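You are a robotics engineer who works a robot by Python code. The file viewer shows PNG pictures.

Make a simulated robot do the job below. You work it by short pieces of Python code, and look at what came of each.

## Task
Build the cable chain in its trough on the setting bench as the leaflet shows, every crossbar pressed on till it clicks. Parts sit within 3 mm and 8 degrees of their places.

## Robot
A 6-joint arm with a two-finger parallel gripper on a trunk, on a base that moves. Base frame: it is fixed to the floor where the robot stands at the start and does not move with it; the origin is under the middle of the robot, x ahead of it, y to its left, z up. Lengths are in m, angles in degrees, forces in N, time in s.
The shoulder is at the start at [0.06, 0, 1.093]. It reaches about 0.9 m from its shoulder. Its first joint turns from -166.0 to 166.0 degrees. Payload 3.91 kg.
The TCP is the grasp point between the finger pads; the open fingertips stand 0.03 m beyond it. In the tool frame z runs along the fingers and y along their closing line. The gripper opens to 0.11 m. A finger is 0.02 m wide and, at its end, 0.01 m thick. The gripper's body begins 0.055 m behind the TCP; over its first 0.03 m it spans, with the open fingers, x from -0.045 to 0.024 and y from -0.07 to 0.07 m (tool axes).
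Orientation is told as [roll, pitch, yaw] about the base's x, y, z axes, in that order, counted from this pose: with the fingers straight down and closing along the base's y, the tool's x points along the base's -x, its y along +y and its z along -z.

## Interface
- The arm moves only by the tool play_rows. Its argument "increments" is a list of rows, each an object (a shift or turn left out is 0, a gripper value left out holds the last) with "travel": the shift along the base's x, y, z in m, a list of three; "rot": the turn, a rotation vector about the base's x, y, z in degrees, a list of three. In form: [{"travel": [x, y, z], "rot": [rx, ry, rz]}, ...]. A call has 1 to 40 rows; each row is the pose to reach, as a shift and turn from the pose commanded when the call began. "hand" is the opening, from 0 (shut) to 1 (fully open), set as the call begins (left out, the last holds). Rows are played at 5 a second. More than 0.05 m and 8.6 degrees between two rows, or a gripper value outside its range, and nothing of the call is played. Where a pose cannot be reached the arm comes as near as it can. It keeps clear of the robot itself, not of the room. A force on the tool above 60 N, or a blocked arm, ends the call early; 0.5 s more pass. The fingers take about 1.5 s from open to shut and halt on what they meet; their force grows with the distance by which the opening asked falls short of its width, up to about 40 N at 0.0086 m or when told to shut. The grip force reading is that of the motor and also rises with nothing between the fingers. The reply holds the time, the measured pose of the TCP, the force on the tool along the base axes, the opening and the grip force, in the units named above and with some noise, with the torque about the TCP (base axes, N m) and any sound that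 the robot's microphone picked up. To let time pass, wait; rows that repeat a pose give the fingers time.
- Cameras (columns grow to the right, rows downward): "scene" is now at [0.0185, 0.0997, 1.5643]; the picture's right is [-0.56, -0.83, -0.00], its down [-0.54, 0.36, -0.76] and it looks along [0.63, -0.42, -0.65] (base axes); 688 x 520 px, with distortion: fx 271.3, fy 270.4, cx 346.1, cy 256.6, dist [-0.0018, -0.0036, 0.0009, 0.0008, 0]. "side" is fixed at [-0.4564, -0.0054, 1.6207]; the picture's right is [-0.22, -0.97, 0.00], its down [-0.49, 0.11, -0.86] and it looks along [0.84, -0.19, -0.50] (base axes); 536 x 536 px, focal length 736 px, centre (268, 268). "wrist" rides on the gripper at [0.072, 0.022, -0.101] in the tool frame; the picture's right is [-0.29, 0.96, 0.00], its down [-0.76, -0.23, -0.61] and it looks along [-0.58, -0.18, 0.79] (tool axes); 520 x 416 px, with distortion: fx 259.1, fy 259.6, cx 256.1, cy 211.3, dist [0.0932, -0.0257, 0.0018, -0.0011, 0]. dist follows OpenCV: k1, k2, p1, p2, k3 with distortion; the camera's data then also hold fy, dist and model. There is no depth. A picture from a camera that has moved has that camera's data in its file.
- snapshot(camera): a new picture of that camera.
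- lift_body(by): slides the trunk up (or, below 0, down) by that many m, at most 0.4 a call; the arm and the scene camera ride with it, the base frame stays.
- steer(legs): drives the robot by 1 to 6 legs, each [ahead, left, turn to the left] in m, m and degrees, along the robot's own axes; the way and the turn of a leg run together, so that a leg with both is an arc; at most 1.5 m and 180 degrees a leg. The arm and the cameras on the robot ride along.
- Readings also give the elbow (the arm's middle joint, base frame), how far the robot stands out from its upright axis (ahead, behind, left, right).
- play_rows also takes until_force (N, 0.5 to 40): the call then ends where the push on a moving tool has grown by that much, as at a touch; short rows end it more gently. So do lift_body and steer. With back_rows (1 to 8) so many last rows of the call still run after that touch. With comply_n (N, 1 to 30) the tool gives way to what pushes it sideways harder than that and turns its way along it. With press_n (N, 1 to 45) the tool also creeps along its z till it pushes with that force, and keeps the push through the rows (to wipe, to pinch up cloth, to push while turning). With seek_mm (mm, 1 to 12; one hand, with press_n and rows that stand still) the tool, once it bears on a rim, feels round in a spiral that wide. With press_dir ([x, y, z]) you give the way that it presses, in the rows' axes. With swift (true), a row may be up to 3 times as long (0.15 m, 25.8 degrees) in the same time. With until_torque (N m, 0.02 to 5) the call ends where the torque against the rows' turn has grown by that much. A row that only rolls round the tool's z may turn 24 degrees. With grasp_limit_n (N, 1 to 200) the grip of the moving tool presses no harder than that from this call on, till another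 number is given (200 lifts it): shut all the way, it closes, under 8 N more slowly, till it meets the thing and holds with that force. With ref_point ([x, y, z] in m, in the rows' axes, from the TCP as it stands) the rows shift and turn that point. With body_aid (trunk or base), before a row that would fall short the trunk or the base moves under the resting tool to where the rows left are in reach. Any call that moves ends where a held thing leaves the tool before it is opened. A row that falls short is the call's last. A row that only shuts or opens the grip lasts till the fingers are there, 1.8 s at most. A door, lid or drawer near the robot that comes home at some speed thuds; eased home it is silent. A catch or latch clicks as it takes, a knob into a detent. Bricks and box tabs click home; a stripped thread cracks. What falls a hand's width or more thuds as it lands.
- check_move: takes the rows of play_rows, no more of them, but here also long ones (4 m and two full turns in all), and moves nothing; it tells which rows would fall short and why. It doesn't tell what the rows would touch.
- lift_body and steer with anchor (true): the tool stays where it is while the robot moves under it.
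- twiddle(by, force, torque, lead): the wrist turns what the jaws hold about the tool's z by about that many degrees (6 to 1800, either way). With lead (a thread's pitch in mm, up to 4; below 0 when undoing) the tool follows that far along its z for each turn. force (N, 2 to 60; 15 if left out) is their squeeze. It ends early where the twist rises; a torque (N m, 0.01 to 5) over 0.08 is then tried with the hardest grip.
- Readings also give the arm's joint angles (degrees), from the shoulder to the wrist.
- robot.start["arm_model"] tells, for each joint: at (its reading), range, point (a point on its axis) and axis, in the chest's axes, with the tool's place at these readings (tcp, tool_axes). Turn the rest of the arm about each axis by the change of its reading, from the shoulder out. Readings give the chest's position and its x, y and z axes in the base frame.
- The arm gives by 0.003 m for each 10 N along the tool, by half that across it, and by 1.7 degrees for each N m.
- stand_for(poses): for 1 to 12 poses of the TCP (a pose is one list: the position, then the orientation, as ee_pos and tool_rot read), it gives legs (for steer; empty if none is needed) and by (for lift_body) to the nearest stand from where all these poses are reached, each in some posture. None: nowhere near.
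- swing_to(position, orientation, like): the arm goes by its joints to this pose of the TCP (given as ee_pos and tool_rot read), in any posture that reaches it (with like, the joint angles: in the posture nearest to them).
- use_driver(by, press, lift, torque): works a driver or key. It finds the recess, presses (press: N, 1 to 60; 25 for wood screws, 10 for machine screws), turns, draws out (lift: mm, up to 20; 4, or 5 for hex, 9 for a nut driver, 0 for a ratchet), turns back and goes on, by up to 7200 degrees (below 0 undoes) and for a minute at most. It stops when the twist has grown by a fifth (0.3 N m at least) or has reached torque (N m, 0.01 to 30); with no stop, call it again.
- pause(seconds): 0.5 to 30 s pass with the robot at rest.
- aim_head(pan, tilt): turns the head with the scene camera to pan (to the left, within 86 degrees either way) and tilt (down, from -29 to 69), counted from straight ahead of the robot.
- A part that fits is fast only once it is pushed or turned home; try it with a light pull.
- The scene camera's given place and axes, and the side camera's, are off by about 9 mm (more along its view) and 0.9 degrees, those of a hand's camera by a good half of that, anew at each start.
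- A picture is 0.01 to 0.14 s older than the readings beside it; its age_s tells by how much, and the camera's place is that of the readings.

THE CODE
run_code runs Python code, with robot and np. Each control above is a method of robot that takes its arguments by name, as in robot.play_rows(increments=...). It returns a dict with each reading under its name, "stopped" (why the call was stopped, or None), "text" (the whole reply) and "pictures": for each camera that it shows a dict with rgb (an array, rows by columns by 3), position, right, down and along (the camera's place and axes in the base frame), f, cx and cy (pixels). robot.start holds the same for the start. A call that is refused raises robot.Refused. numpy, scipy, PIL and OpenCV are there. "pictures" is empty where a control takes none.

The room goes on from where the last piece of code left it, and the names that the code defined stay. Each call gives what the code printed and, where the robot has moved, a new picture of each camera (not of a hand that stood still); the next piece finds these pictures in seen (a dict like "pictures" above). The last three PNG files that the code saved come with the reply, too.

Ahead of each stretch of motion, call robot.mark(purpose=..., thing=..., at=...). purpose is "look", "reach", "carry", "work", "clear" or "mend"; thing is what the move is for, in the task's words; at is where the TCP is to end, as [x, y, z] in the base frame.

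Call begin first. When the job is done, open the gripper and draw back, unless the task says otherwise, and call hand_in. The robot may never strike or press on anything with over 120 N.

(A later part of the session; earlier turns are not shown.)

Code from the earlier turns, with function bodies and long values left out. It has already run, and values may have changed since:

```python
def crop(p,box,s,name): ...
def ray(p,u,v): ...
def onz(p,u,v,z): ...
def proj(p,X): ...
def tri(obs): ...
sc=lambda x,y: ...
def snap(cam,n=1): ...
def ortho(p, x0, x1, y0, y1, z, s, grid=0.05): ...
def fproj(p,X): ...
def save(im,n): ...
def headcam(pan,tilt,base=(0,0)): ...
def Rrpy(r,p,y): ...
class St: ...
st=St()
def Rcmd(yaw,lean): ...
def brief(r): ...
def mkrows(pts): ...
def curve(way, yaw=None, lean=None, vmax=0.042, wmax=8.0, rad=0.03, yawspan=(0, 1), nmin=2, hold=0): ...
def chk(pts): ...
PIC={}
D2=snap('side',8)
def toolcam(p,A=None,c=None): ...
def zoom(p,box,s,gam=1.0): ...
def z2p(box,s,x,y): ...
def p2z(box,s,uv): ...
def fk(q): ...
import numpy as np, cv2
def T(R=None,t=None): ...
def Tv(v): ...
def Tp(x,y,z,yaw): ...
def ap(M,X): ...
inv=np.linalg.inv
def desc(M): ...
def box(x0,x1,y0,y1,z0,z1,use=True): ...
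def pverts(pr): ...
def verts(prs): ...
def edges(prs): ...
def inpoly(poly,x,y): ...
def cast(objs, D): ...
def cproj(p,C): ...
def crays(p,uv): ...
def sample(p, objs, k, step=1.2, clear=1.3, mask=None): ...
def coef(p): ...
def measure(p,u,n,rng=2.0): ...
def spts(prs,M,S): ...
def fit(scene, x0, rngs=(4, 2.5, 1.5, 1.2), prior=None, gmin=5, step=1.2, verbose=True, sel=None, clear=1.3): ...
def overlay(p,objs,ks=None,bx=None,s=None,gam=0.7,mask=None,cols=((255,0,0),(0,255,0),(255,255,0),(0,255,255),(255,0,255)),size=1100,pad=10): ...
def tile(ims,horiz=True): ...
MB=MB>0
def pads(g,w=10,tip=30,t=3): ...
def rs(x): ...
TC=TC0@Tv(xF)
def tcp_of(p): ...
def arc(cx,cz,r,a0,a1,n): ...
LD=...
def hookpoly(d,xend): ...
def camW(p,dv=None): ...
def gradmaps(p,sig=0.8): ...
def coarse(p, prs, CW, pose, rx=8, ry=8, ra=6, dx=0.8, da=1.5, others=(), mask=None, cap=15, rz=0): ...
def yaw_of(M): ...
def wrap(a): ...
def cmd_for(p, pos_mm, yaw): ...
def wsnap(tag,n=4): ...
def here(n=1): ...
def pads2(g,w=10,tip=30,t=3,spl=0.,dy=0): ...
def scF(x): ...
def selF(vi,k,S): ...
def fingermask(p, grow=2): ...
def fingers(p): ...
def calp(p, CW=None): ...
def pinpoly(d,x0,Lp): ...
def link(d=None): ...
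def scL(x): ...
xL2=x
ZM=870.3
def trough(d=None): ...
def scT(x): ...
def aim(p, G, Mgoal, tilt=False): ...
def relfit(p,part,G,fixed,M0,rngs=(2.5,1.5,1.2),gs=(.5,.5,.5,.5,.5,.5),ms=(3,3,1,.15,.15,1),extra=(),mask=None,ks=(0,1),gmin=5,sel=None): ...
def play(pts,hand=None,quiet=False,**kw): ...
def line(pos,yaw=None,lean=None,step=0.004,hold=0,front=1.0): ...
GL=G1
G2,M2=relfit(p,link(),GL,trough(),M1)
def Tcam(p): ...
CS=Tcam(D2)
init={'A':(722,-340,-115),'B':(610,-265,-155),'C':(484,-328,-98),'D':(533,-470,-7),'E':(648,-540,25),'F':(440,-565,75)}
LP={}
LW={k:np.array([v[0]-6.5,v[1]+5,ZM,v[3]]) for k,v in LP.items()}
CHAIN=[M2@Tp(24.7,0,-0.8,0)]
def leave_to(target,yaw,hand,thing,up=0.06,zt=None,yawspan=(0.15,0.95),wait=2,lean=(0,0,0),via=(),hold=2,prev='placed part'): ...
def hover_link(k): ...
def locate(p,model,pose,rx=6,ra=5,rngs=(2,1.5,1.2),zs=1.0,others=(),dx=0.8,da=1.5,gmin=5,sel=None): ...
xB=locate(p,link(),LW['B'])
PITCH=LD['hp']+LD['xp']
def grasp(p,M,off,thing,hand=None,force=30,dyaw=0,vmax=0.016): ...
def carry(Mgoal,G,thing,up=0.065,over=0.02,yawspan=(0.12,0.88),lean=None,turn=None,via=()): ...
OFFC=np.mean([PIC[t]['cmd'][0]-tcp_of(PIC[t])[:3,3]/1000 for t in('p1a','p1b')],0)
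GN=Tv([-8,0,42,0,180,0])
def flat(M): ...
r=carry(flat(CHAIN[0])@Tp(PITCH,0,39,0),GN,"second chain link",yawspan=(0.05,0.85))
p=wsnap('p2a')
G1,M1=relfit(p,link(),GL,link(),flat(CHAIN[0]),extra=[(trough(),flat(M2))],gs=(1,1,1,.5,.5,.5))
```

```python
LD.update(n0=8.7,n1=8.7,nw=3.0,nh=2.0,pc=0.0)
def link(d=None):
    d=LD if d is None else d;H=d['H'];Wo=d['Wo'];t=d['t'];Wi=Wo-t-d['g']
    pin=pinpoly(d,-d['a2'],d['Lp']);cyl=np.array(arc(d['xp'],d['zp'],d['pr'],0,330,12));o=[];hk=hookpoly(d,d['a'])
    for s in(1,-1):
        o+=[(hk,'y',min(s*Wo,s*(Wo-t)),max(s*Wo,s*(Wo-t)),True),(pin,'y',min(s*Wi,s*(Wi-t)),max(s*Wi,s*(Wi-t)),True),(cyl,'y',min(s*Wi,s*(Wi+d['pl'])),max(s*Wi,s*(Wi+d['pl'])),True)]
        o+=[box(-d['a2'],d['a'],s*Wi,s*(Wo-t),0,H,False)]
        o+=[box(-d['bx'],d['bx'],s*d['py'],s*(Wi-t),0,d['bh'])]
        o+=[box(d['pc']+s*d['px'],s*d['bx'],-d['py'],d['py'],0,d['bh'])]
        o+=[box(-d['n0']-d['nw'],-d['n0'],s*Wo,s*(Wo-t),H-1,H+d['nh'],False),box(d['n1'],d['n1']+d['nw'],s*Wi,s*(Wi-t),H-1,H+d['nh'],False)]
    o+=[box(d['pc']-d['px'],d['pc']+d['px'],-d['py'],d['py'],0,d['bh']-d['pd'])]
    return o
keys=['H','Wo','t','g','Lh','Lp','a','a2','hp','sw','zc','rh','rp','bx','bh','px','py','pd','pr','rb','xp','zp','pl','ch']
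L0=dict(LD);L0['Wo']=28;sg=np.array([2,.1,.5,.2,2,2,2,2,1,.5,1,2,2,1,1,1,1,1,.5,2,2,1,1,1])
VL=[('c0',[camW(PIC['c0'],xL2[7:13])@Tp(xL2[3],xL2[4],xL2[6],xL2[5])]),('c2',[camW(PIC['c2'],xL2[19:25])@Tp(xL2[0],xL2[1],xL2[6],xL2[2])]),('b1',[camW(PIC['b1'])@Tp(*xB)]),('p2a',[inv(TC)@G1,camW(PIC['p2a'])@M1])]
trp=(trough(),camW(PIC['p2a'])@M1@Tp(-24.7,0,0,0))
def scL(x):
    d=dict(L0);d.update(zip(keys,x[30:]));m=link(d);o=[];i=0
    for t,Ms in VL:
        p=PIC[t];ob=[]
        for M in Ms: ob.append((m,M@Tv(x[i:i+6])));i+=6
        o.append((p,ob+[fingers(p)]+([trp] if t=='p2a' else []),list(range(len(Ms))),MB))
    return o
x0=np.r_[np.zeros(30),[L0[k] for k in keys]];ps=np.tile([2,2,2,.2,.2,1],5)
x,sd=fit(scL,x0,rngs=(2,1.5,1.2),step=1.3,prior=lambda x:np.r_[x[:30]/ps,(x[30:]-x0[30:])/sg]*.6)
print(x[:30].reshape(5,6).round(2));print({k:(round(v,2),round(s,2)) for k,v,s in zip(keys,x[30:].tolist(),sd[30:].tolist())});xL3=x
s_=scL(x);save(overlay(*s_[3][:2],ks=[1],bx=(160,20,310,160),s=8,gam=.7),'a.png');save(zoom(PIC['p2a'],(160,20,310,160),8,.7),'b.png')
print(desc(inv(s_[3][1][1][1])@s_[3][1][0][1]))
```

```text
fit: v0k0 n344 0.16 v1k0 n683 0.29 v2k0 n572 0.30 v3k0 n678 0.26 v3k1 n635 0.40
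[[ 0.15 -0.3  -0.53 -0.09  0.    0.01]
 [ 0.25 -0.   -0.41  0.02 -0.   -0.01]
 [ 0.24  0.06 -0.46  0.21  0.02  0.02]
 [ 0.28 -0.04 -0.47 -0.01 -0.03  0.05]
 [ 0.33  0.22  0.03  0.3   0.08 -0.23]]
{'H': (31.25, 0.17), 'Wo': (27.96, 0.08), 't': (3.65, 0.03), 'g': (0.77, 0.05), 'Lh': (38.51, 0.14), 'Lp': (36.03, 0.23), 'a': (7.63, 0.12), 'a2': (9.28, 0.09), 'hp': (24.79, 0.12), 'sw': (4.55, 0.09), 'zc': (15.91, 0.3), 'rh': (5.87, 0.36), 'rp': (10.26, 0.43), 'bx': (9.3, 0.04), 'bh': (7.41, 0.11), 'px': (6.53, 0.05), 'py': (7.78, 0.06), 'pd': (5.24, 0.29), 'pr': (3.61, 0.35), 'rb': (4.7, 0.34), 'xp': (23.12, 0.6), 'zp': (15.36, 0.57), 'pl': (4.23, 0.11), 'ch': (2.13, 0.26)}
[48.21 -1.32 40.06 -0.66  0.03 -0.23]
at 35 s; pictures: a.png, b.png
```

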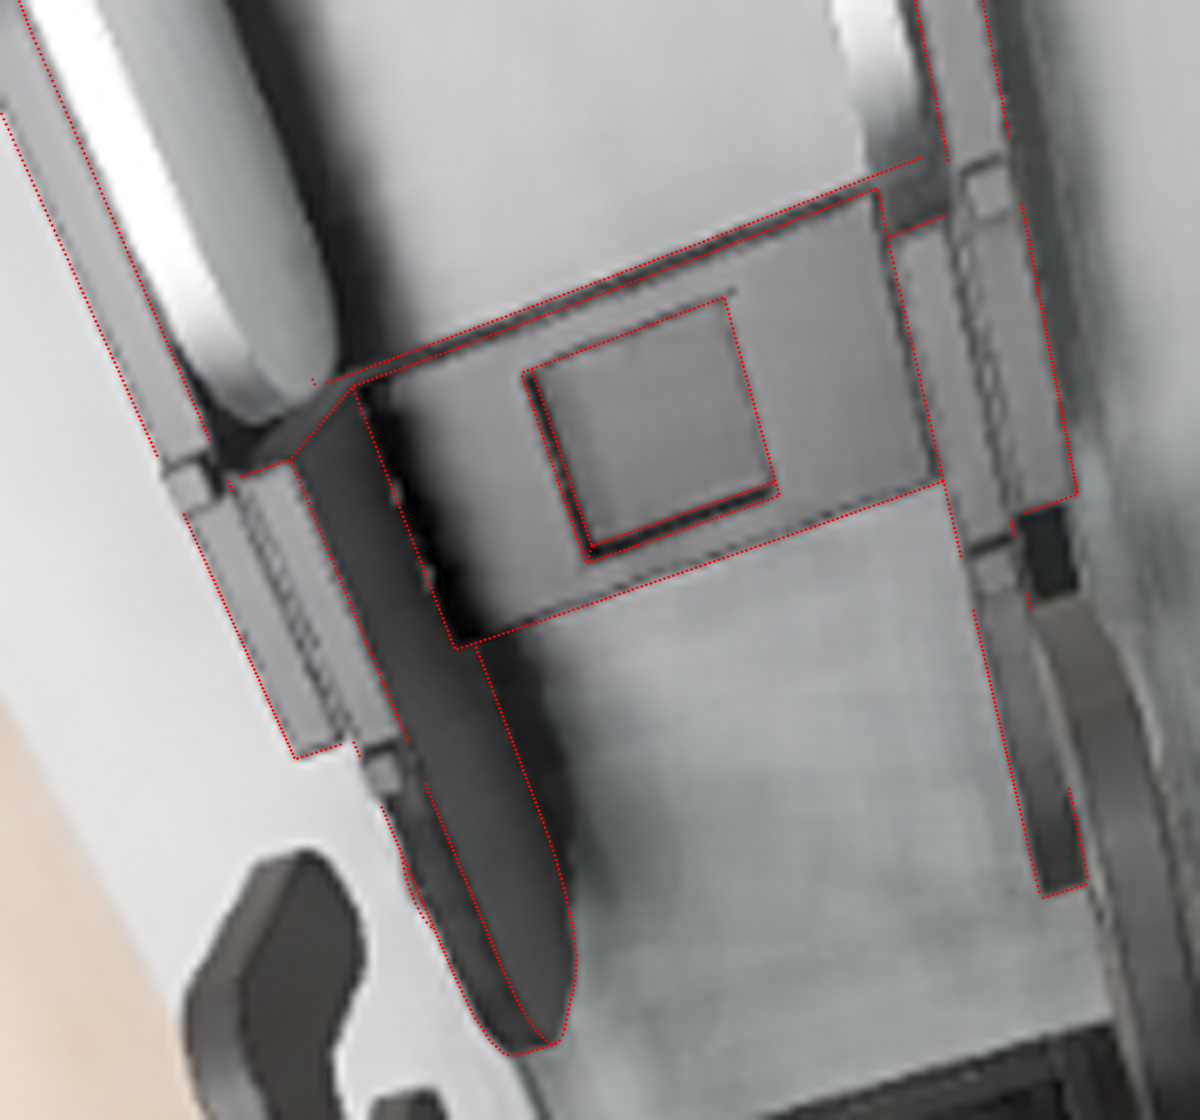

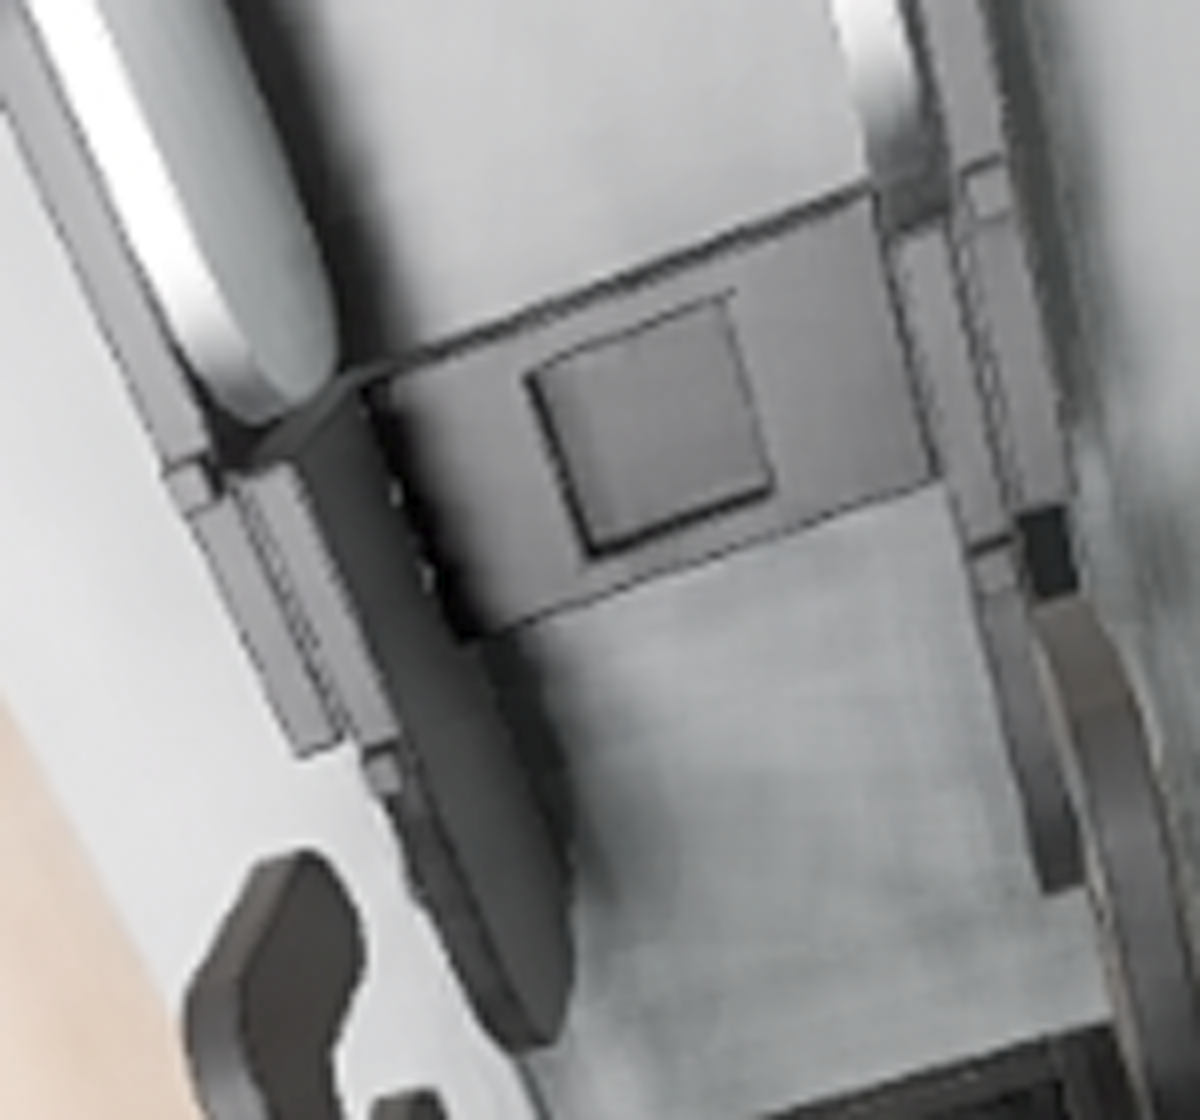

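```python
LD.update(zip(keys,xL3[30:]));LD.update(nw=2.6,n0=9.0,n1=9.0);PITCH=47.8
G1=TC@s_[3][1][0][1];M1=inv(camW(PIC['p2a']))@s_[3][1][1][1]
def chain_extra(k,Mprev):
    # what lies behind link index k-1 (pose Mprev), for hiding edges
    ex=[(trough(),Mprev@Tp(-24.8-(k-1)*PITCH,0,0,0))]
    if k>=2: ex.append((link(),Mprev@Tp(-PITCH,0,0,0)))
    return ex
def goal(M,x,y,z,yaw=0,zref=31):
    # level goal pose: keeps the line of the fixed part at height zref
    d=desc(M);o=ap(M,[x,y,zref]);return Tp(o[0],o[1],d[2]+z,d[5]+yaw)
def set_link(k,G,M,p,part=None,x=None,tagp='p',thing='chain link'):
    part=link() if part is None else part;x=PITCH if x is None else x
    pos,yw,ln=aim(p,G,goal(M,x,0,34,0))
    play(line(pos,yw,step=0.003,front=.6,hold=2),quiet=True)
    p=wsnap('%s%db'%(tagp,k+1));G,M=relfit(p,part,G,link(),flat(M),extra=chain_extra(k,flat(M)))
    e=desc(inv(goal(M,x,0,0))@tcp_of(p)@G);print(' error',e)
    if abs(e[0])>0.9 or abs(e[1])>0.6: print('too far off');return G,M,False
    pos,yw,ln=aim(p,G,goal(M,x,0,-4,0))
    r=play(line(pos,yw,step=0.004,front=0.1),until_force=5)
    p=wsnap('%s%dc'%(tagp,k+1));G,M=relfit(p,part,G,link(),flat(M),extra=chain_extra(k,flat(M)))
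    save(overlay(*relfit.sc[:2],ks=[0,1],bx=(130,0,370,260),s=4,mask=MB,gam=.7),'a.png')
    return G,M,True
G2,M2_,ok=set_link(1,G1,M1,PIC['p2a'])
```

```text
shift mm [ 1.33  0.5  -6.03] turn [-0.04 -0.24  0.23]
fit: v0k0 n778 0.27 v0k1 n681 0.45
 held [  -8.94    0.2    43.32 -179.95   -0.08  179.85] d [ 0.   -0.   -0.01 -0.05  0.08 -0.03] sd [0.06 0.06 0.09 0.11 0.17 0.06]
 fixed [528.5  188.82 872.26   0.17   0.01 -86.3 ] d [-1.13  0.47 -0.92  0.17  0.01  0.15] sd [0.05 0.06 0.14 0.11 0.12 0.06]
 held in fixed frame [48.48 -0.1  34.3  -0.13 -0.08  0.15]
 error [ 0.68 -0.11 34.3   0.04 -0.08  0.15]
shift mm [  0.09   0.68 -38.3 ] turn [ 0.07  0.04 -0.15]
time_s: 39.1 | ee_pos: [0.5297, 0.1508, 0.9165] | tool_rot: [-0.1, 0.0, -86.3] | force: [-0.5, 0.1, 0.6] | moment: [0.03, 0.01, 0.02] | finger_gap: 0.0561 | grip_force: 26.7 | joint angles: [-45.7, 65.5, 0.0, 45.4, 0.1, 69.0, 131.9] | joints allow a turn about the tool's z of: [40.0, -300.0] | stopped in row 10: the force on the tool changed by as much as was asked; the commanded pose now lies on the row's line, as far along as the tool got
STOPPED: stopped in row 10: the force on the tool changed by as much as was asked; the commanded pose now lies on the row's line, as far along as the tool got | short of aim by [-1.6  0.8  4.6]
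fit: v0k0 n571 0.32 v0k1 n710 0.53
 held [  -8.97    0.3    43.2  -179.8    -0.33  179.93] d [ 0.03  0.09  0.12  0.15  0.25 -0.09] sd [0.09 0.08 0.12 0.16 0.22 0.08]
 fixed [527.96 189.43 874.19  -0.28  -0.06 -86.76] d [-0.64 -0.5   1.93 -0.28 -0.05 -0.46] sd [0.04 0.07 0.12 0.12 0.1  0.07]
 held in fixed frame [47.72  0.01 -1.27  0.4   0.32  0.53]
at 39 s; pictures: scene, wrist, side, a.png
```

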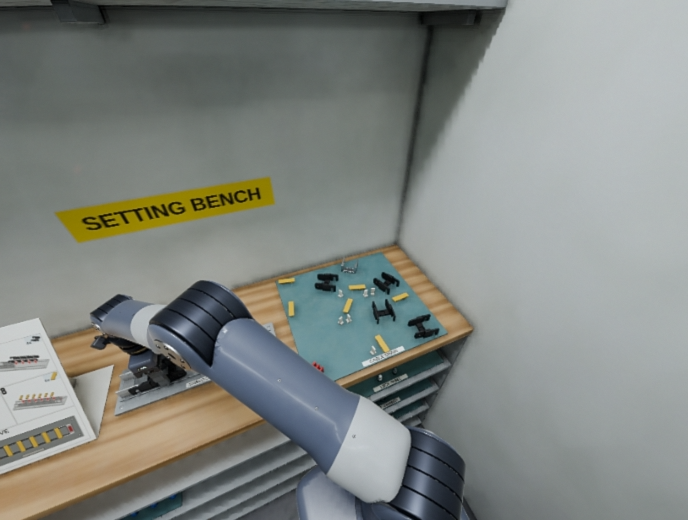

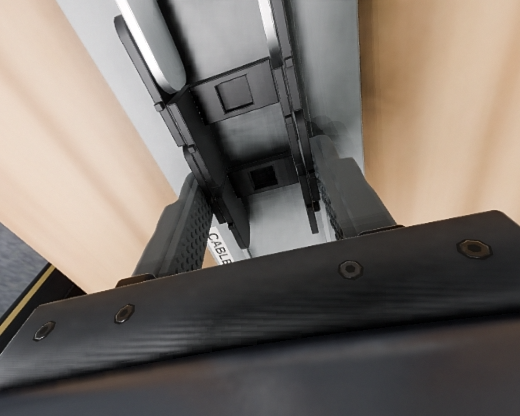

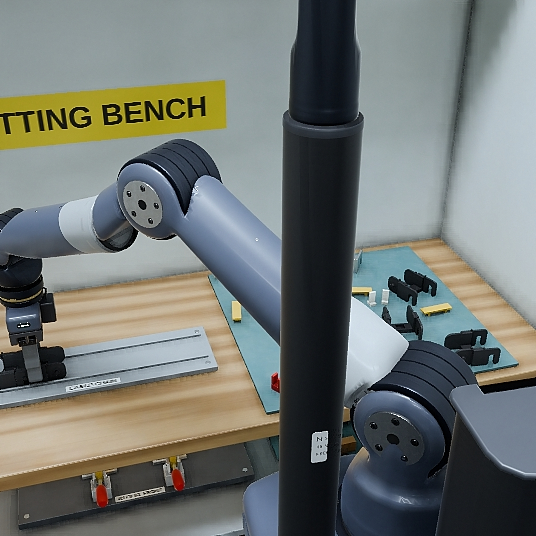

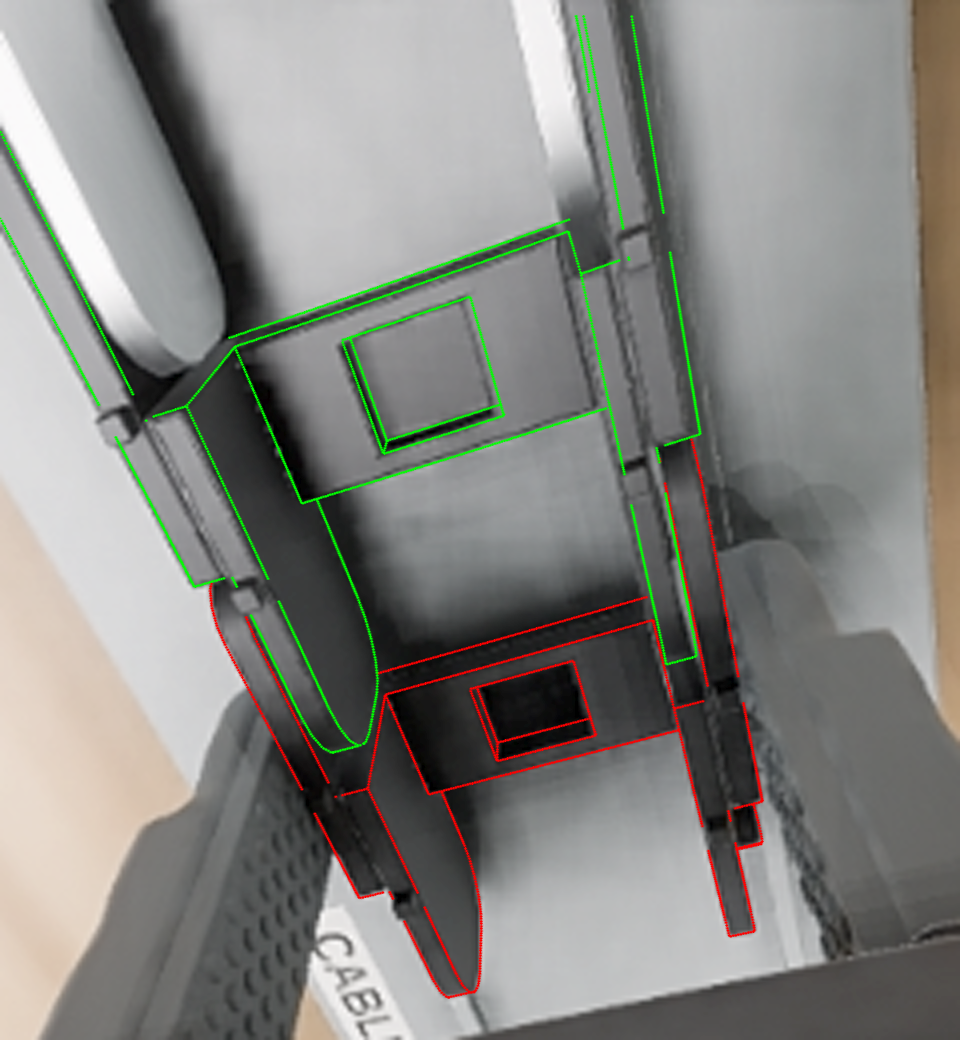

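```python
st.p=st.p+[0.0016,-0.0008,0]
def play(pts,hand=None,quiet=False,**kw):
    rows=mkrows(pts);off=st.p-np.array(st.last['ee_pos']);p0=st.p.copy()
    if hand is not None: kw['hand']=float(hand)
    r=robot.play_rows(increments=rows,**kw)
    st.p=np.array(pts[-1][0],float); st.yaw=float(pts[-1][1]); st.lean=np.array(pts[-1][2],float); st.last=r
    if not quiet: brief(r)
    if r['stopped'] or 'press_n' in kw:
        e=np.array(r['ee_pos'])+off;print('ENDED:',str(r['stopped'])[:40],'| short of aim by',((e-st.p)*1000).round(1))
        if np.linalg.norm((pts[-1][0]-p0)[:2])<0.004: st.p[2]=e[2]
        else: st.p=e
    return r
def sync(p,w=0.6):
    M=tcp_of(p);d=M[:3,3]/1000-st.p;st.p=st.p+w*d;st.yaw+=w*wrap(yaw_of(M)-st.yaw);p['cmd']=(st.p.copy(),st.yaw,st.lean.copy());print(' sync',(d*1000).round(1))
OFFC=np.zeros(3)
TR=Tp(526.6,214.1,873.3,-86.5)   # chain frame: fixed pin, on the floor
def slot(k): return TR@Tp(24.8+k*PITCH,0,0,0)
print(desc(slot(0)),desc(slot(1)),desc(tcp_of(PIC['p2c'])@G2))
LW['D']=np.array([525.7,-464.6,ZM,-7.3])
r=hover_link('D')
p=wsnap('d1');sync(p);xD=locate(p,link(),LW['D'])
save(overlay(*locate.sc[:2],ks=[0],mask=MB,pad=40),'a.png')
```

```text
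[528.11 189.35 873.3    0.     0.   -86.5 ] [531.03 141.64 873.3    0.     0.   -86.5 ] [530.66 141.78 872.97   0.12   0.26 -86.23]
time_s: 45.3 | ee_pos: [0.5166, -0.4651, 0.9623] | tool_rot: [0.0, 0.4, -7.5] | force: [0.1, -0.1, 0.1] | mean force: [0.0, -0.09, -0.26] | moment: [-0.01, 0.01, 0.01] | finger_gap: 0.0683 | grip_force: 0.0 | joint angles: [21.5, 38.8, 0.0, 88.3, -0.1, 53.1, -14.0] | joints allow a turn about the tool's z of: [180.0, -150.0]
 sync [-1.2 -1.2 -0.2]
fit: v0k0 n584 0.28
 located [ 523.84 -467.74  869.12   -7.19] sd [0.07 0.04 0.18 0.08] off guess [-1.9 -3.1 -1.2  0.1] score 9.5
at 45 s; pictures: scene, wrist, side, a.png
```

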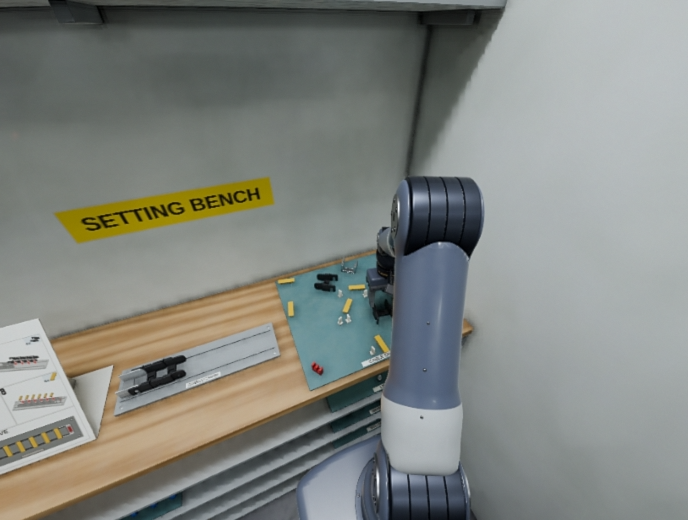

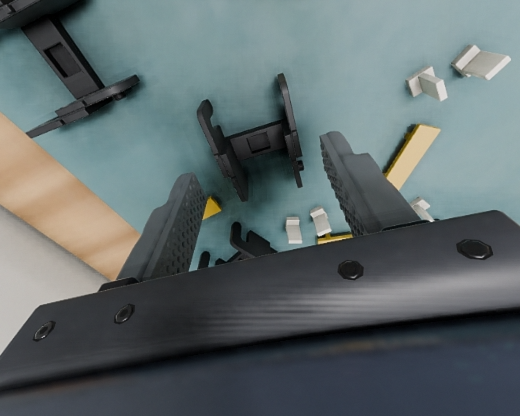

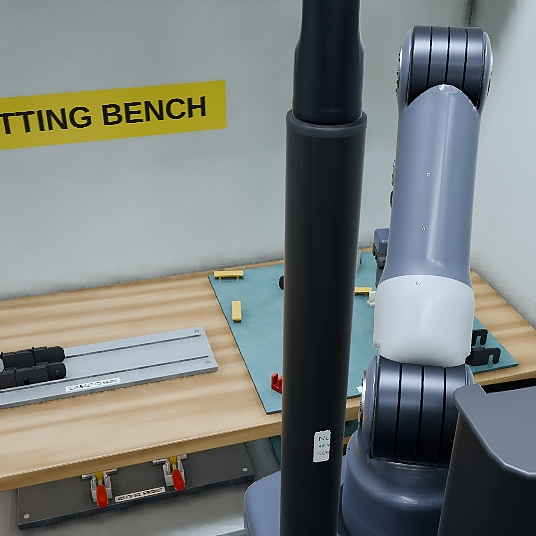

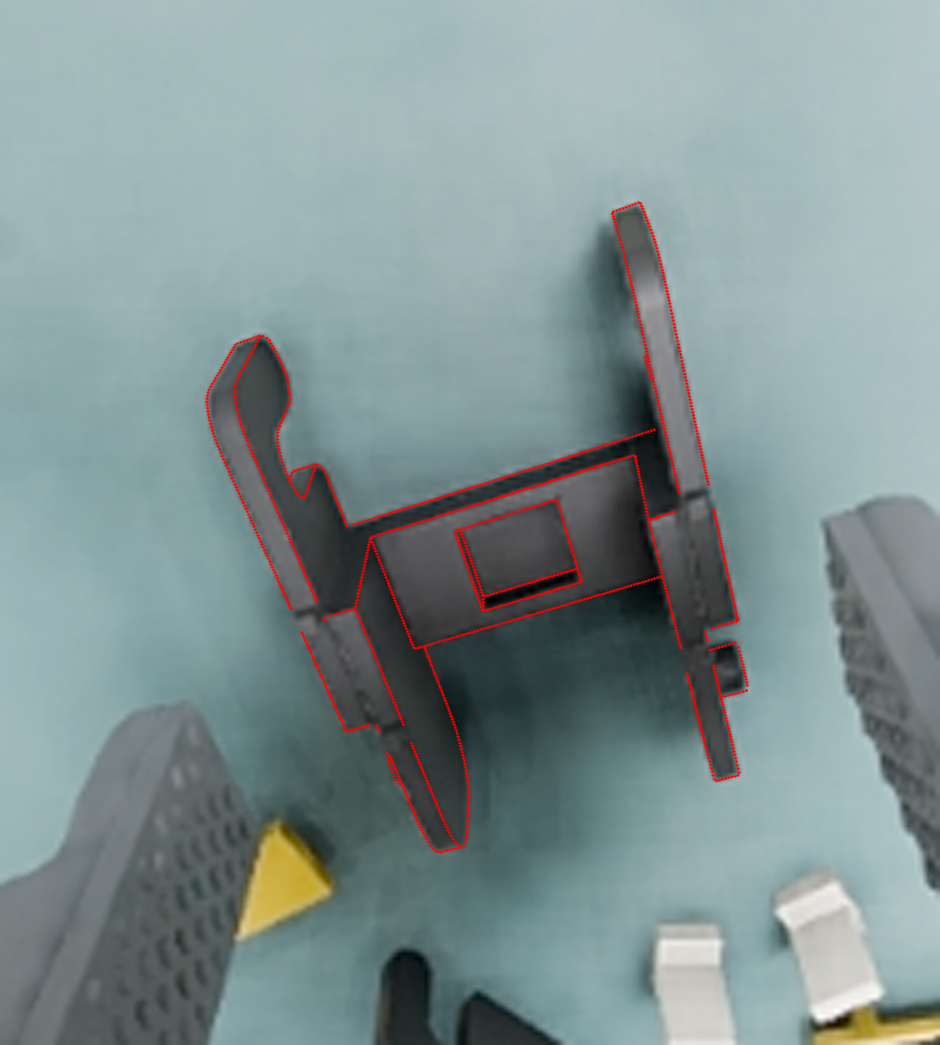

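```python
def fetch_link(k,p,x,name,**kw):
    r=grasp(p,Tp(*x),[-8,0,42],name)
    assert 0.054<r['finger_gap']<0.058
    r=carry(slot(k)@Tp(0,0,39,0),GN,name,**kw)
    p=wsnap('p%da'%(k+1));sync(p)
    G,M=relfit(p,link(),Tv([-8.3,0.25,42.6,0,180,0]),link(),slot(k-1),extra=chain_extra(k,slot(k-1)),gs=(1,1,1,.5,.5,.5),rngs=(3,2,1.5,1.2))
    save(overlay(*relfit.sc[:2],ks=[0,1],bx=(140,0,360,260),s=5,mask=MB,gam=.7),'a.png')
    return G,M,p
G1,M1,p=fetch_link(2,PIC['d1'],xD,"third chain link")
```

```text
time_s: 46.6 | ee_pos: [0.5164, -0.4664, 0.9116] | tool_rot: [0.0, 0.4, -7.2] | force: [0.4, 0.1, 0.1] | moment: [0.04, -0.03, -0.03] | finger_gap: 0.0683 | grip_force: 0.1 | joint angles: [21.8, 44.8, 0.0, 89.3, -0.1, 46.3, -14.7] | joints allow a turn about the tool's z of: [180.0, -150.0]
time_s: 47.6 | ee_pos: [0.5168, -0.4657, 0.9109] | tool_rot: [0.0, 0.4, -7.2] | force: [0.8, -1.1, 1.2] | mean force: [0.33, -0.3, 0.88] | moment: [0.03, -0.02, -0.02] | finger_gap: 0.0562 | grip_force: 26.7 | joint angles: [21.8, 44.7, 0.0, 89.4, -0.1, 46.3, -14.6] | joints allow a turn about the tool's z of: [180.0, -150.0]
time_s: 53.2 | ee_pos: [0.534, 0.1016, 0.955] | tool_rot: [-0.1, 0.2, -86.3] | force: [0.3, -0.1, -0.6] | mean force: [-0.07, 0.01, -0.38] | moment: [0.01, 0.0, -0.02] | finger_gap: 0.0562 | grip_force: 27.1 | joint angles: [-42.2, 57.5, 0.0, 54.3, 0.3, 68.1, 128.3] | joints allow a turn about the tool's z of: [40.0, -300.0]
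 sync [1.1 0.7 0.4]
fit: v0k0 n727 0.27 v0k1 n727 0.46
 held [  -8.06    0.22   42.52 -179.87    0.04  179.92] d [-0.24 -0.03  0.08  0.13 -0.04  0.08] sd [0.06 0.06 0.1  0.12 0.19 0.06]
 fixed [530.88 141.02 873.5    0.21   0.09 -86.17] d [ 0.6  -0.19  0.2   0.21  0.09  0.33] sd [0.04 0.06 0.17 0.11 0.12 0.07]
 held in fixed frame [46.41  1.39 38.78 -0.18  0.07 -0.02]
at 53 s; pictures: scene, wrist, side, a.png
```

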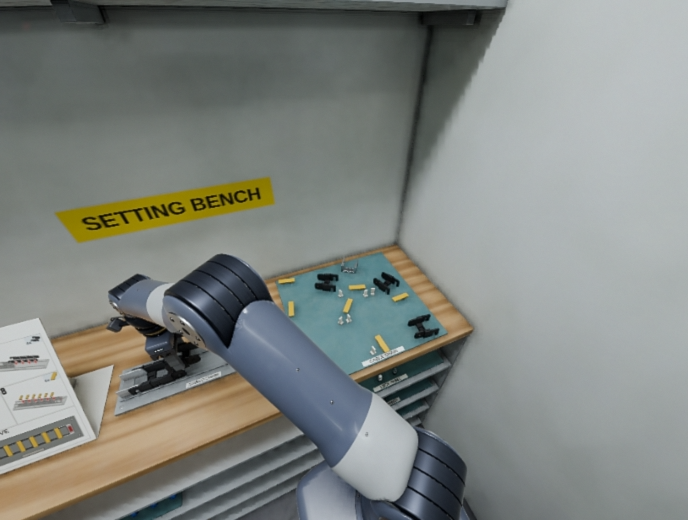

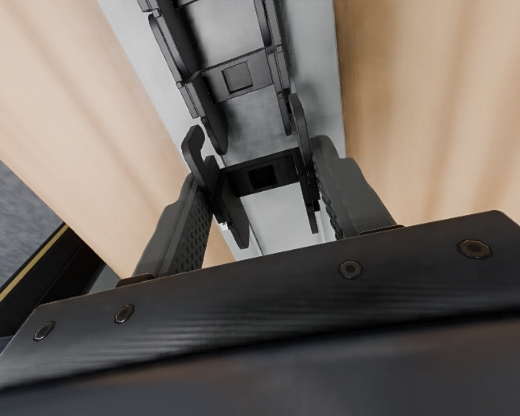

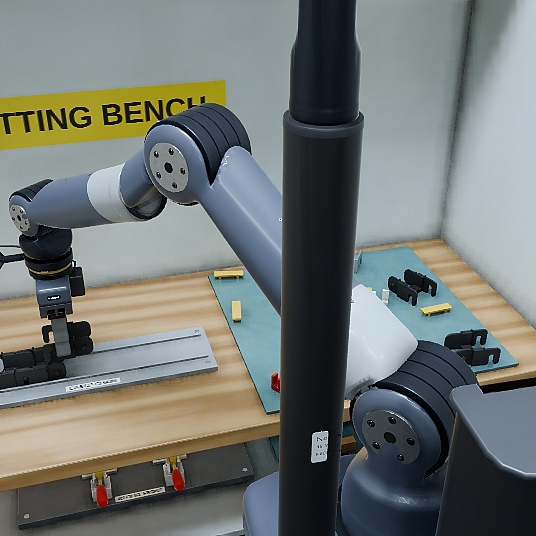

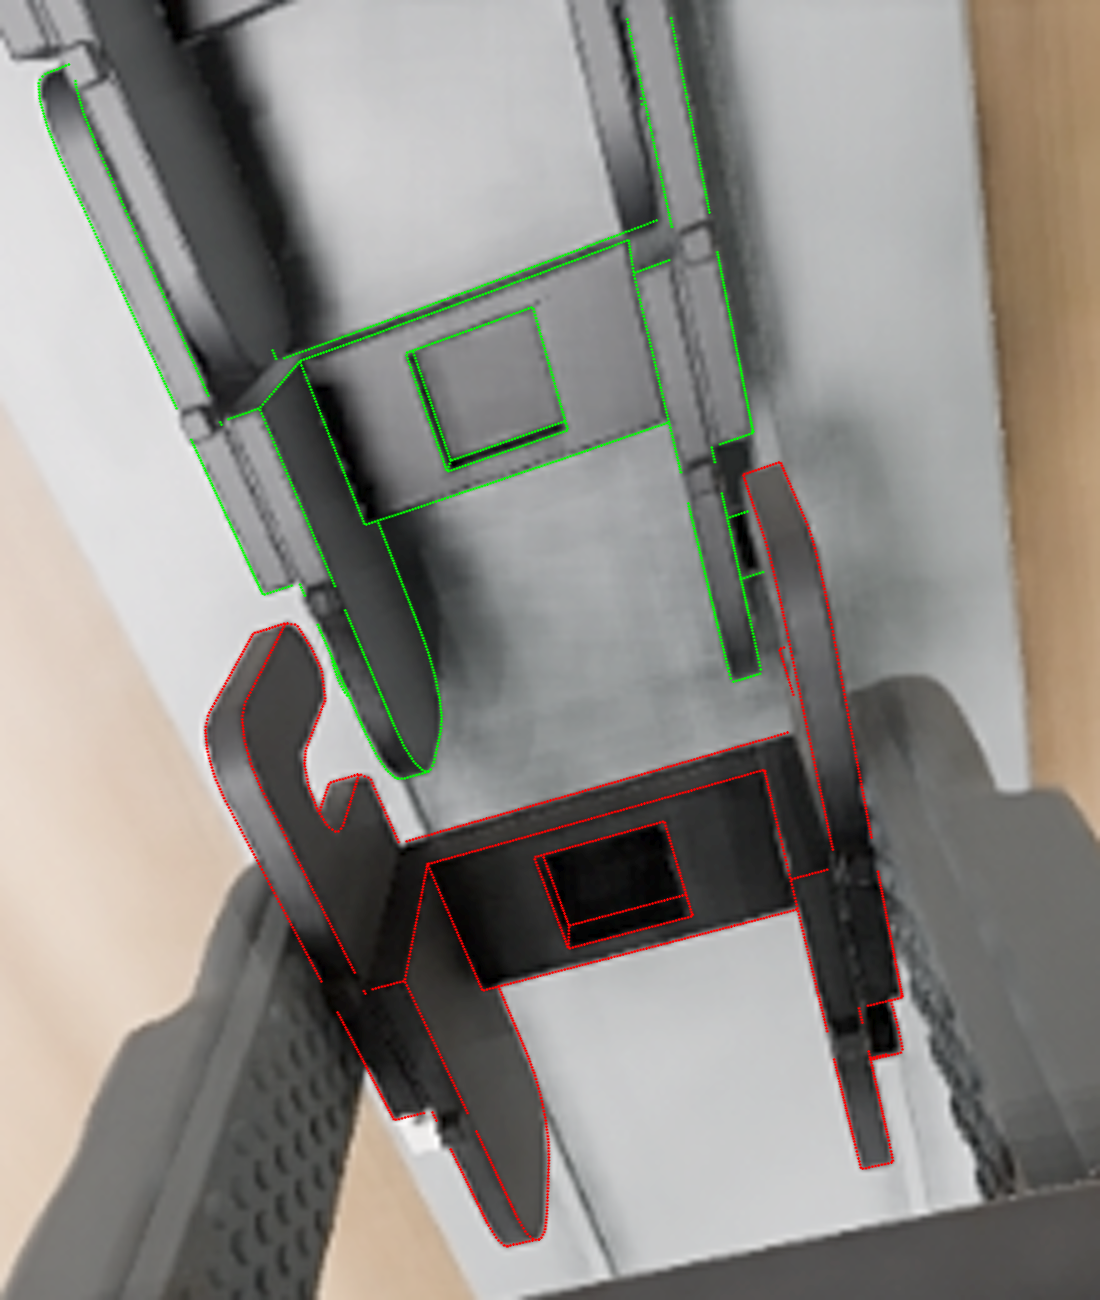

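```python
def trough_line(p,G,M,k,part=None):
    # trough pose near link k-1 from its plate edges and rails
    C=camW(p);M0=flat(M)@Tp(-24.8-(k-1)*PITCH,0,0,0);X0=24.8+(k-1)*PITCH
    oth=[(link(),C@M),(link(),C@M@Tp(-PITCH,0,0,0)),fingers(p)]+([(link() if part is None else part,inv(TC)@G)] if G is not None else [])
    def Mx(x): return M0@Tp(X0,x[0],x[1],x[2])@Tp(-X0,0,0,0)
    x,sd=fit(lambda x:[(p,[(trough(),C@Mx(x))]+oth,[0],MB)],np.zeros(3),rngs=(2.5,1.5),prior=lambda x:x/np.array([2,1,1])*.6,sel=lambda vi,kk,S:np.abs(S['X'][:,1])>50,verbose=False)
    print(' trough in the last link frame: y,z,yaw',x.round(2),'sd',sd.round(2));return x
def set_link(k,G,M,p,part=None,x=None,tagp='p'):
    part=link() if part is None else part;x=PITCH if x is None else x
    tl=trough_line(p,G,M,k,part);dy=np.clip(tl[0]+np.radians(tl[2])*23,-.25,.25)+np.radians(tl[2])*(x-23)
    pos,yw,ln=aim(p,G,goal(M,x,dy,34,tl[2]));yT=desc(M)[5]+tl[2]-yaw_of(tcp_of(p))+p['cmd'][1]
    play(line(pos,yw,step=0.003,front=.6,hold=2),quiet=True)
    p=wsnap('%s%db'%(tagp,k+1));G,M=relfit(p,part,G,link(),flat(M),extra=chain_extra(k,flat(M)))
    tl=trough_line(p,G,M,k,part);dy=np.clip(tl[0]+np.radians(tl[2])*23,-.25,.25)+np.radians(tl[2])*(x-23)
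    e=desc(inv(goal(M,x,dy,0,tl[2]))@tcp_of(p)@G);print(' error',e)
    if abs(e[0])>0.9 or abs(e[1])>0.6: print('too far off');return G,M,False
    pos,yw,ln=aim(p,G,goal(M,x,dy,-4,tl[2]));z0=st.last['ee_pos'][2]
    r=play(line(pos,yw,step=0.004,front=0.1),until_force=5);print(' went down',round((z0-r['ee_pos'][2])*1000,1),'of',e[2])
    p=wsnap('%s%dc'%(tagp,k+1));M=flat(tcp_of(p)@G)@Tp(-x,0,0,0);G,M=relfit(p,part,G,link(),M,extra=chain_extra(k,M),rngs=(2,1.5,1.2))
    save(overlay(*relfit.sc[:2],ks=[0,1],bx=(130,0,370,260),s=4,mask=MB,gam=.7),'a.png')
    return G,M,True
G2,M2_,ok=set_link(2,G1,M1,PIC['p3a'])
```

```text
trough in the last link frame: y,z,yaw [ 0.33  1.42 -0.37] sd [0.05 0.12 0.05]
shift mm [-1.19 -1.46 -4.7 ] turn [-0.17  0.02 -0.34]
fit: v0k0 n746 0.29 v0k1 n643 0.49
 held [  -8.07    0.24   42.55 -179.83    0.1   179.88] d [ 0.02  0.02 -0.03  0.04 -0.06  0.04] sd [0.06 0.06 0.09 0.12 0.17 0.06]
 fixed [530.95 141.61 872.54   0.21   0.05 -86.14] d [-0.58  0.11 -0.96  0.21  0.05  0.03] sd [0.05 0.06 0.15 0.11 0.12 0.07]
 held in fixed frame [47.94 -0.71 34.5  -0.18 -0.04 -0.54]
 trough in the last link frame: y,z,yaw [ 0.33  1.51 -0.46] sd [0.04 0.12 0.05]
 error [ 0.14 -0.66 34.46  0.03  0.01 -0.09]
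too far off
at 54 s; pictures: scene, wrist, side
```

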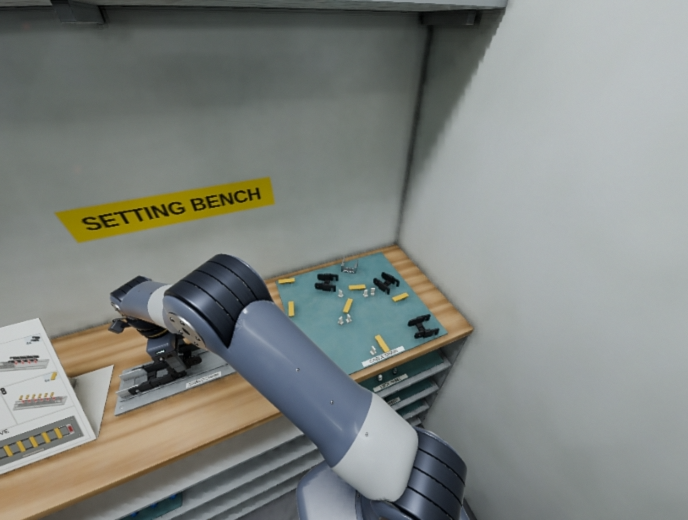

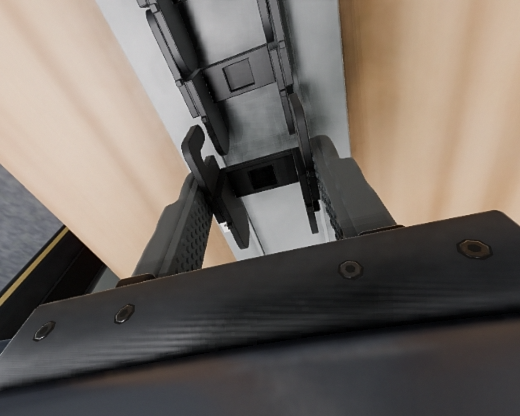

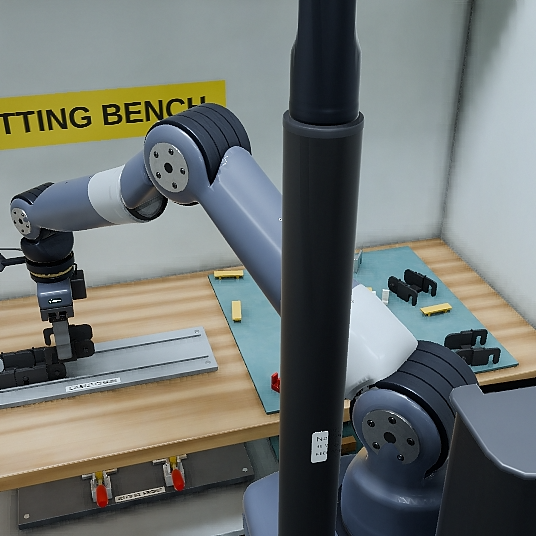

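```python
def lower_link(k,G,M,p,part=None,x=None,tagp='p'):
    part=link() if part is None else part;x=PITCH if x is None else x
    tl=trough_line(p,G,M,k,part);dy=np.clip(tl[0]+np.radians(tl[2])*23,-.25,.25)+np.radians(tl[2])*(x-23)
    e=desc(inv(goal(M,x,dy,0,tl[2]))@tcp_of(p)@G);print(' error',e)
    pos,yw,ln=aim(p,G,goal(M,x,dy,-4,tl[2]));z0=st.last['ee_pos'][2]
    first=np.r_[pos[:2],st.p[2]-max(0,e[2]-33.2)/1000]
    pts=line(first,yw,step=0.003);sv=(st.p.copy(),st.yaw);st.p,st.yaw=first,yw;pts+=line(pos,yw,step=0.004);st.p,st.yaw=sv
    r=play(pts,until_force=5);print(' went down',round((z0-r['ee_pos'][2])*1000,1),'of',e[2])
    p=wsnap('%s%dc'%(tagp,k+1));M=flat(tcp_of(p)@G)@Tp(-x,0,0,0);G,M=relfit(p,part,G,link(),M,extra=chain_extra(k,M),rngs=(2,1.5,1.2))
    save(overlay(*relfit.sc[:2],ks=[0,1],bx=(130,0,370,260),s=4,mask=MB,gam=.7),'a.png')
    return G,M
G2,M2_=lower_link(2,G2,M2_,PIC['p3b'])
```

```text
trough in the last link frame: y,z,yaw [ 0.33  1.51 -0.46] sd [0.04 0.12 0.05]
 error [ 0.14 -0.66 34.46  0.03  0.01 -0.09]
shift mm [  0.64   0.18 -38.46] turn [-0.01  0.03  0.09]
time_s: 57.1 | ee_pos: [0.5339, 0.1004, 0.9157] | tool_rot: [-0.1, 0.2, -86.8] | force: [-0.6, 0.7, -0.1] | moment: [0.05, -0.03, 0.05] | finger_gap: 0.0562 | grip_force: 26.7 | joint angles: [-42.1, 60.5, 0.0, 55.8, 0.3, 63.6, 128.7] | joints allow a turn about the tool's z of: [40.0, -300.0] | stopped in row 11: the force on the tool changed by as much as was asked; the commanded pose now lies on the row's line, as far along as the tool got
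ENDED: stopped in row 11: the force on the tool | short of aim by [ 0.3 -0.9  4.6]
 went down 33.9 of 34.46
fit: v0k0 n603 0.34 v0k1 n931 0.39
 held [  -8.15    0.25   42.56 -179.82    0.1   179.91] d [ 0.07  0.   -0.01  0.02  0.   -0.03] sd [0.08 0.09 0.13 0.17 0.21 0.06]
 fixed [531.3  139.57 873.24   0.2    0.06 -86.56] d [ 0.27 -0.13  0.36  0.2   0.06  0.1 ] sd [0.02 0.05 0.07 0.09 0.09 0.05]
 held in fixed frame [47.61  0.06 -0.33 -0.09  0.04 -0.13]
at 57 s; pictures: scene, wrist, side, a.png
```

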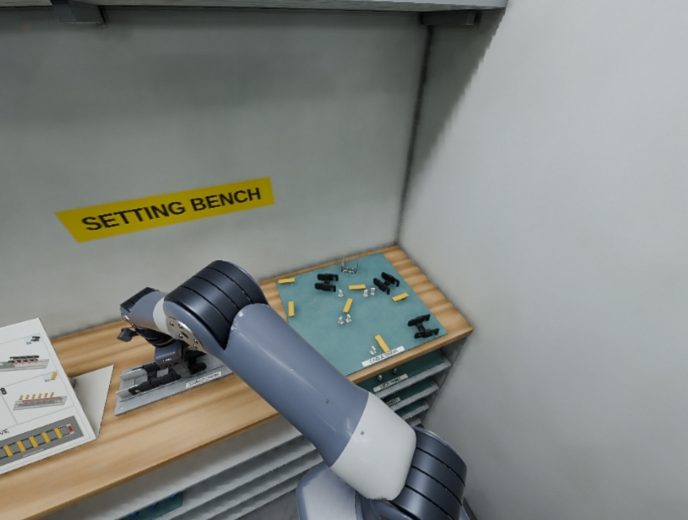

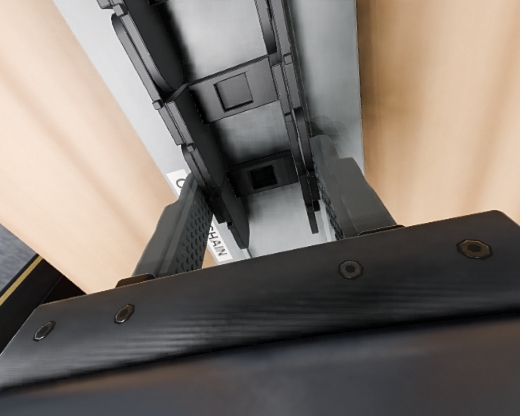

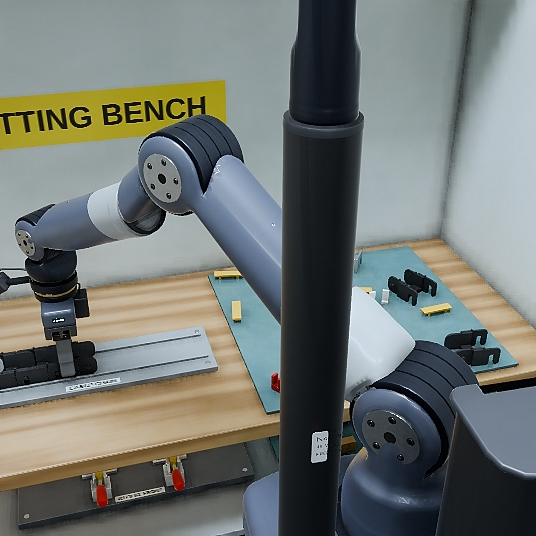

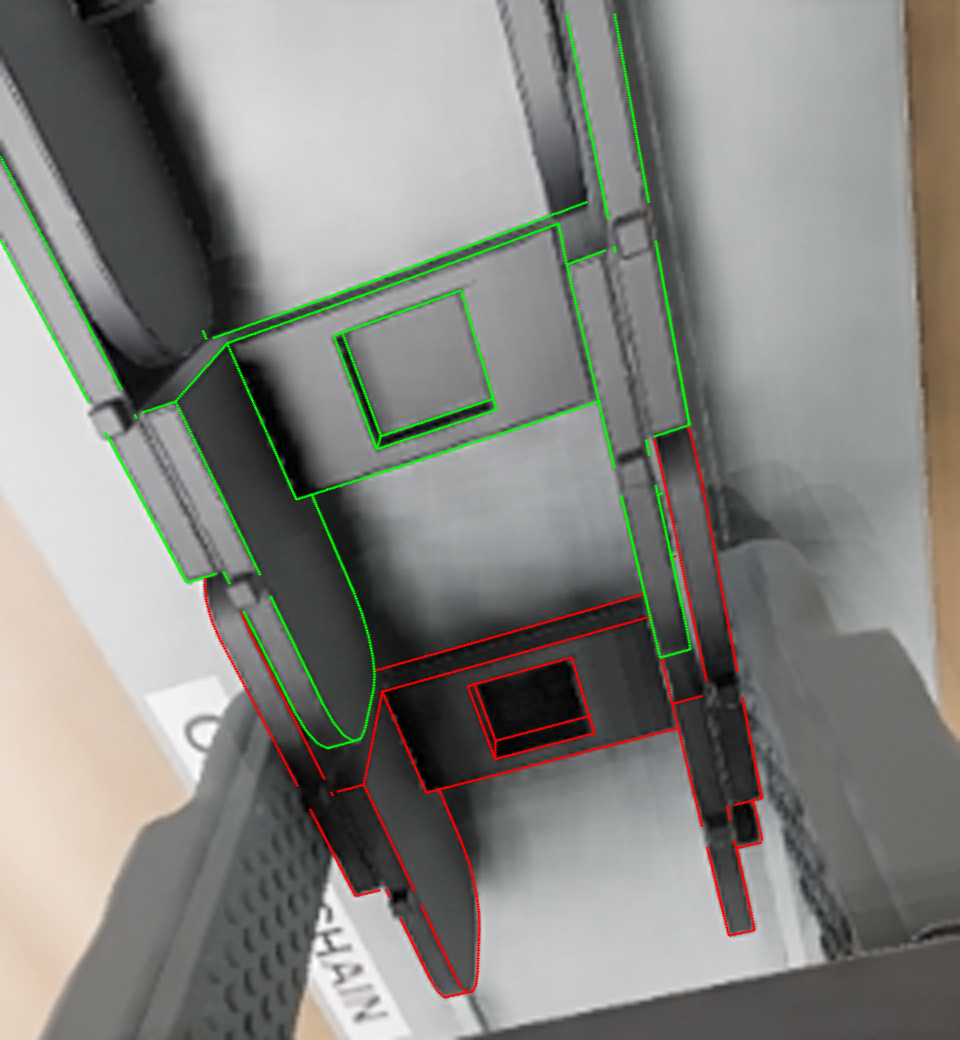

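```python
def next_link(k,tag):
    r=hover_link(k);p=wsnap(tag);sync(p);x=locate(p,link(),LW[k])
    save(overlay(*locate.sc[:2],ks=[0],mask=MB,pad=40,size=800),'a.png');return x
xF_=next_link('F','f1')
```

```text
time_s: 65.5 | ee_pos: [0.4302, -0.5588, 0.9616] | tool_rot: [0.1, 0.0, 86.7] | force: [-0.2, 0.2, 0.0] | mean force: [0.31, -0.11, -0.09] | moment: [-0.02, 0.03, 0.01] | finger_gap: 0.0683 | grip_force: 0.1 | joint angles: [38.0, 35.5, 0.0, 94.7, -0.1, 49.9, -124.7] | joints allow a turn about the tool's z of: [290.0, -40.0]
 sync [-0.2  0.3 -1.2]
fit: v0k0 n601 0.30
 located [ 430.48 -553.68  869.64   85.91] sd [0.04 0.07 0.17 0.07] off guess [ 0.5 -3.2 -0.7 -1.1] score 10.8
at 65 s; pictures: scene, wrist, side, a.png
```

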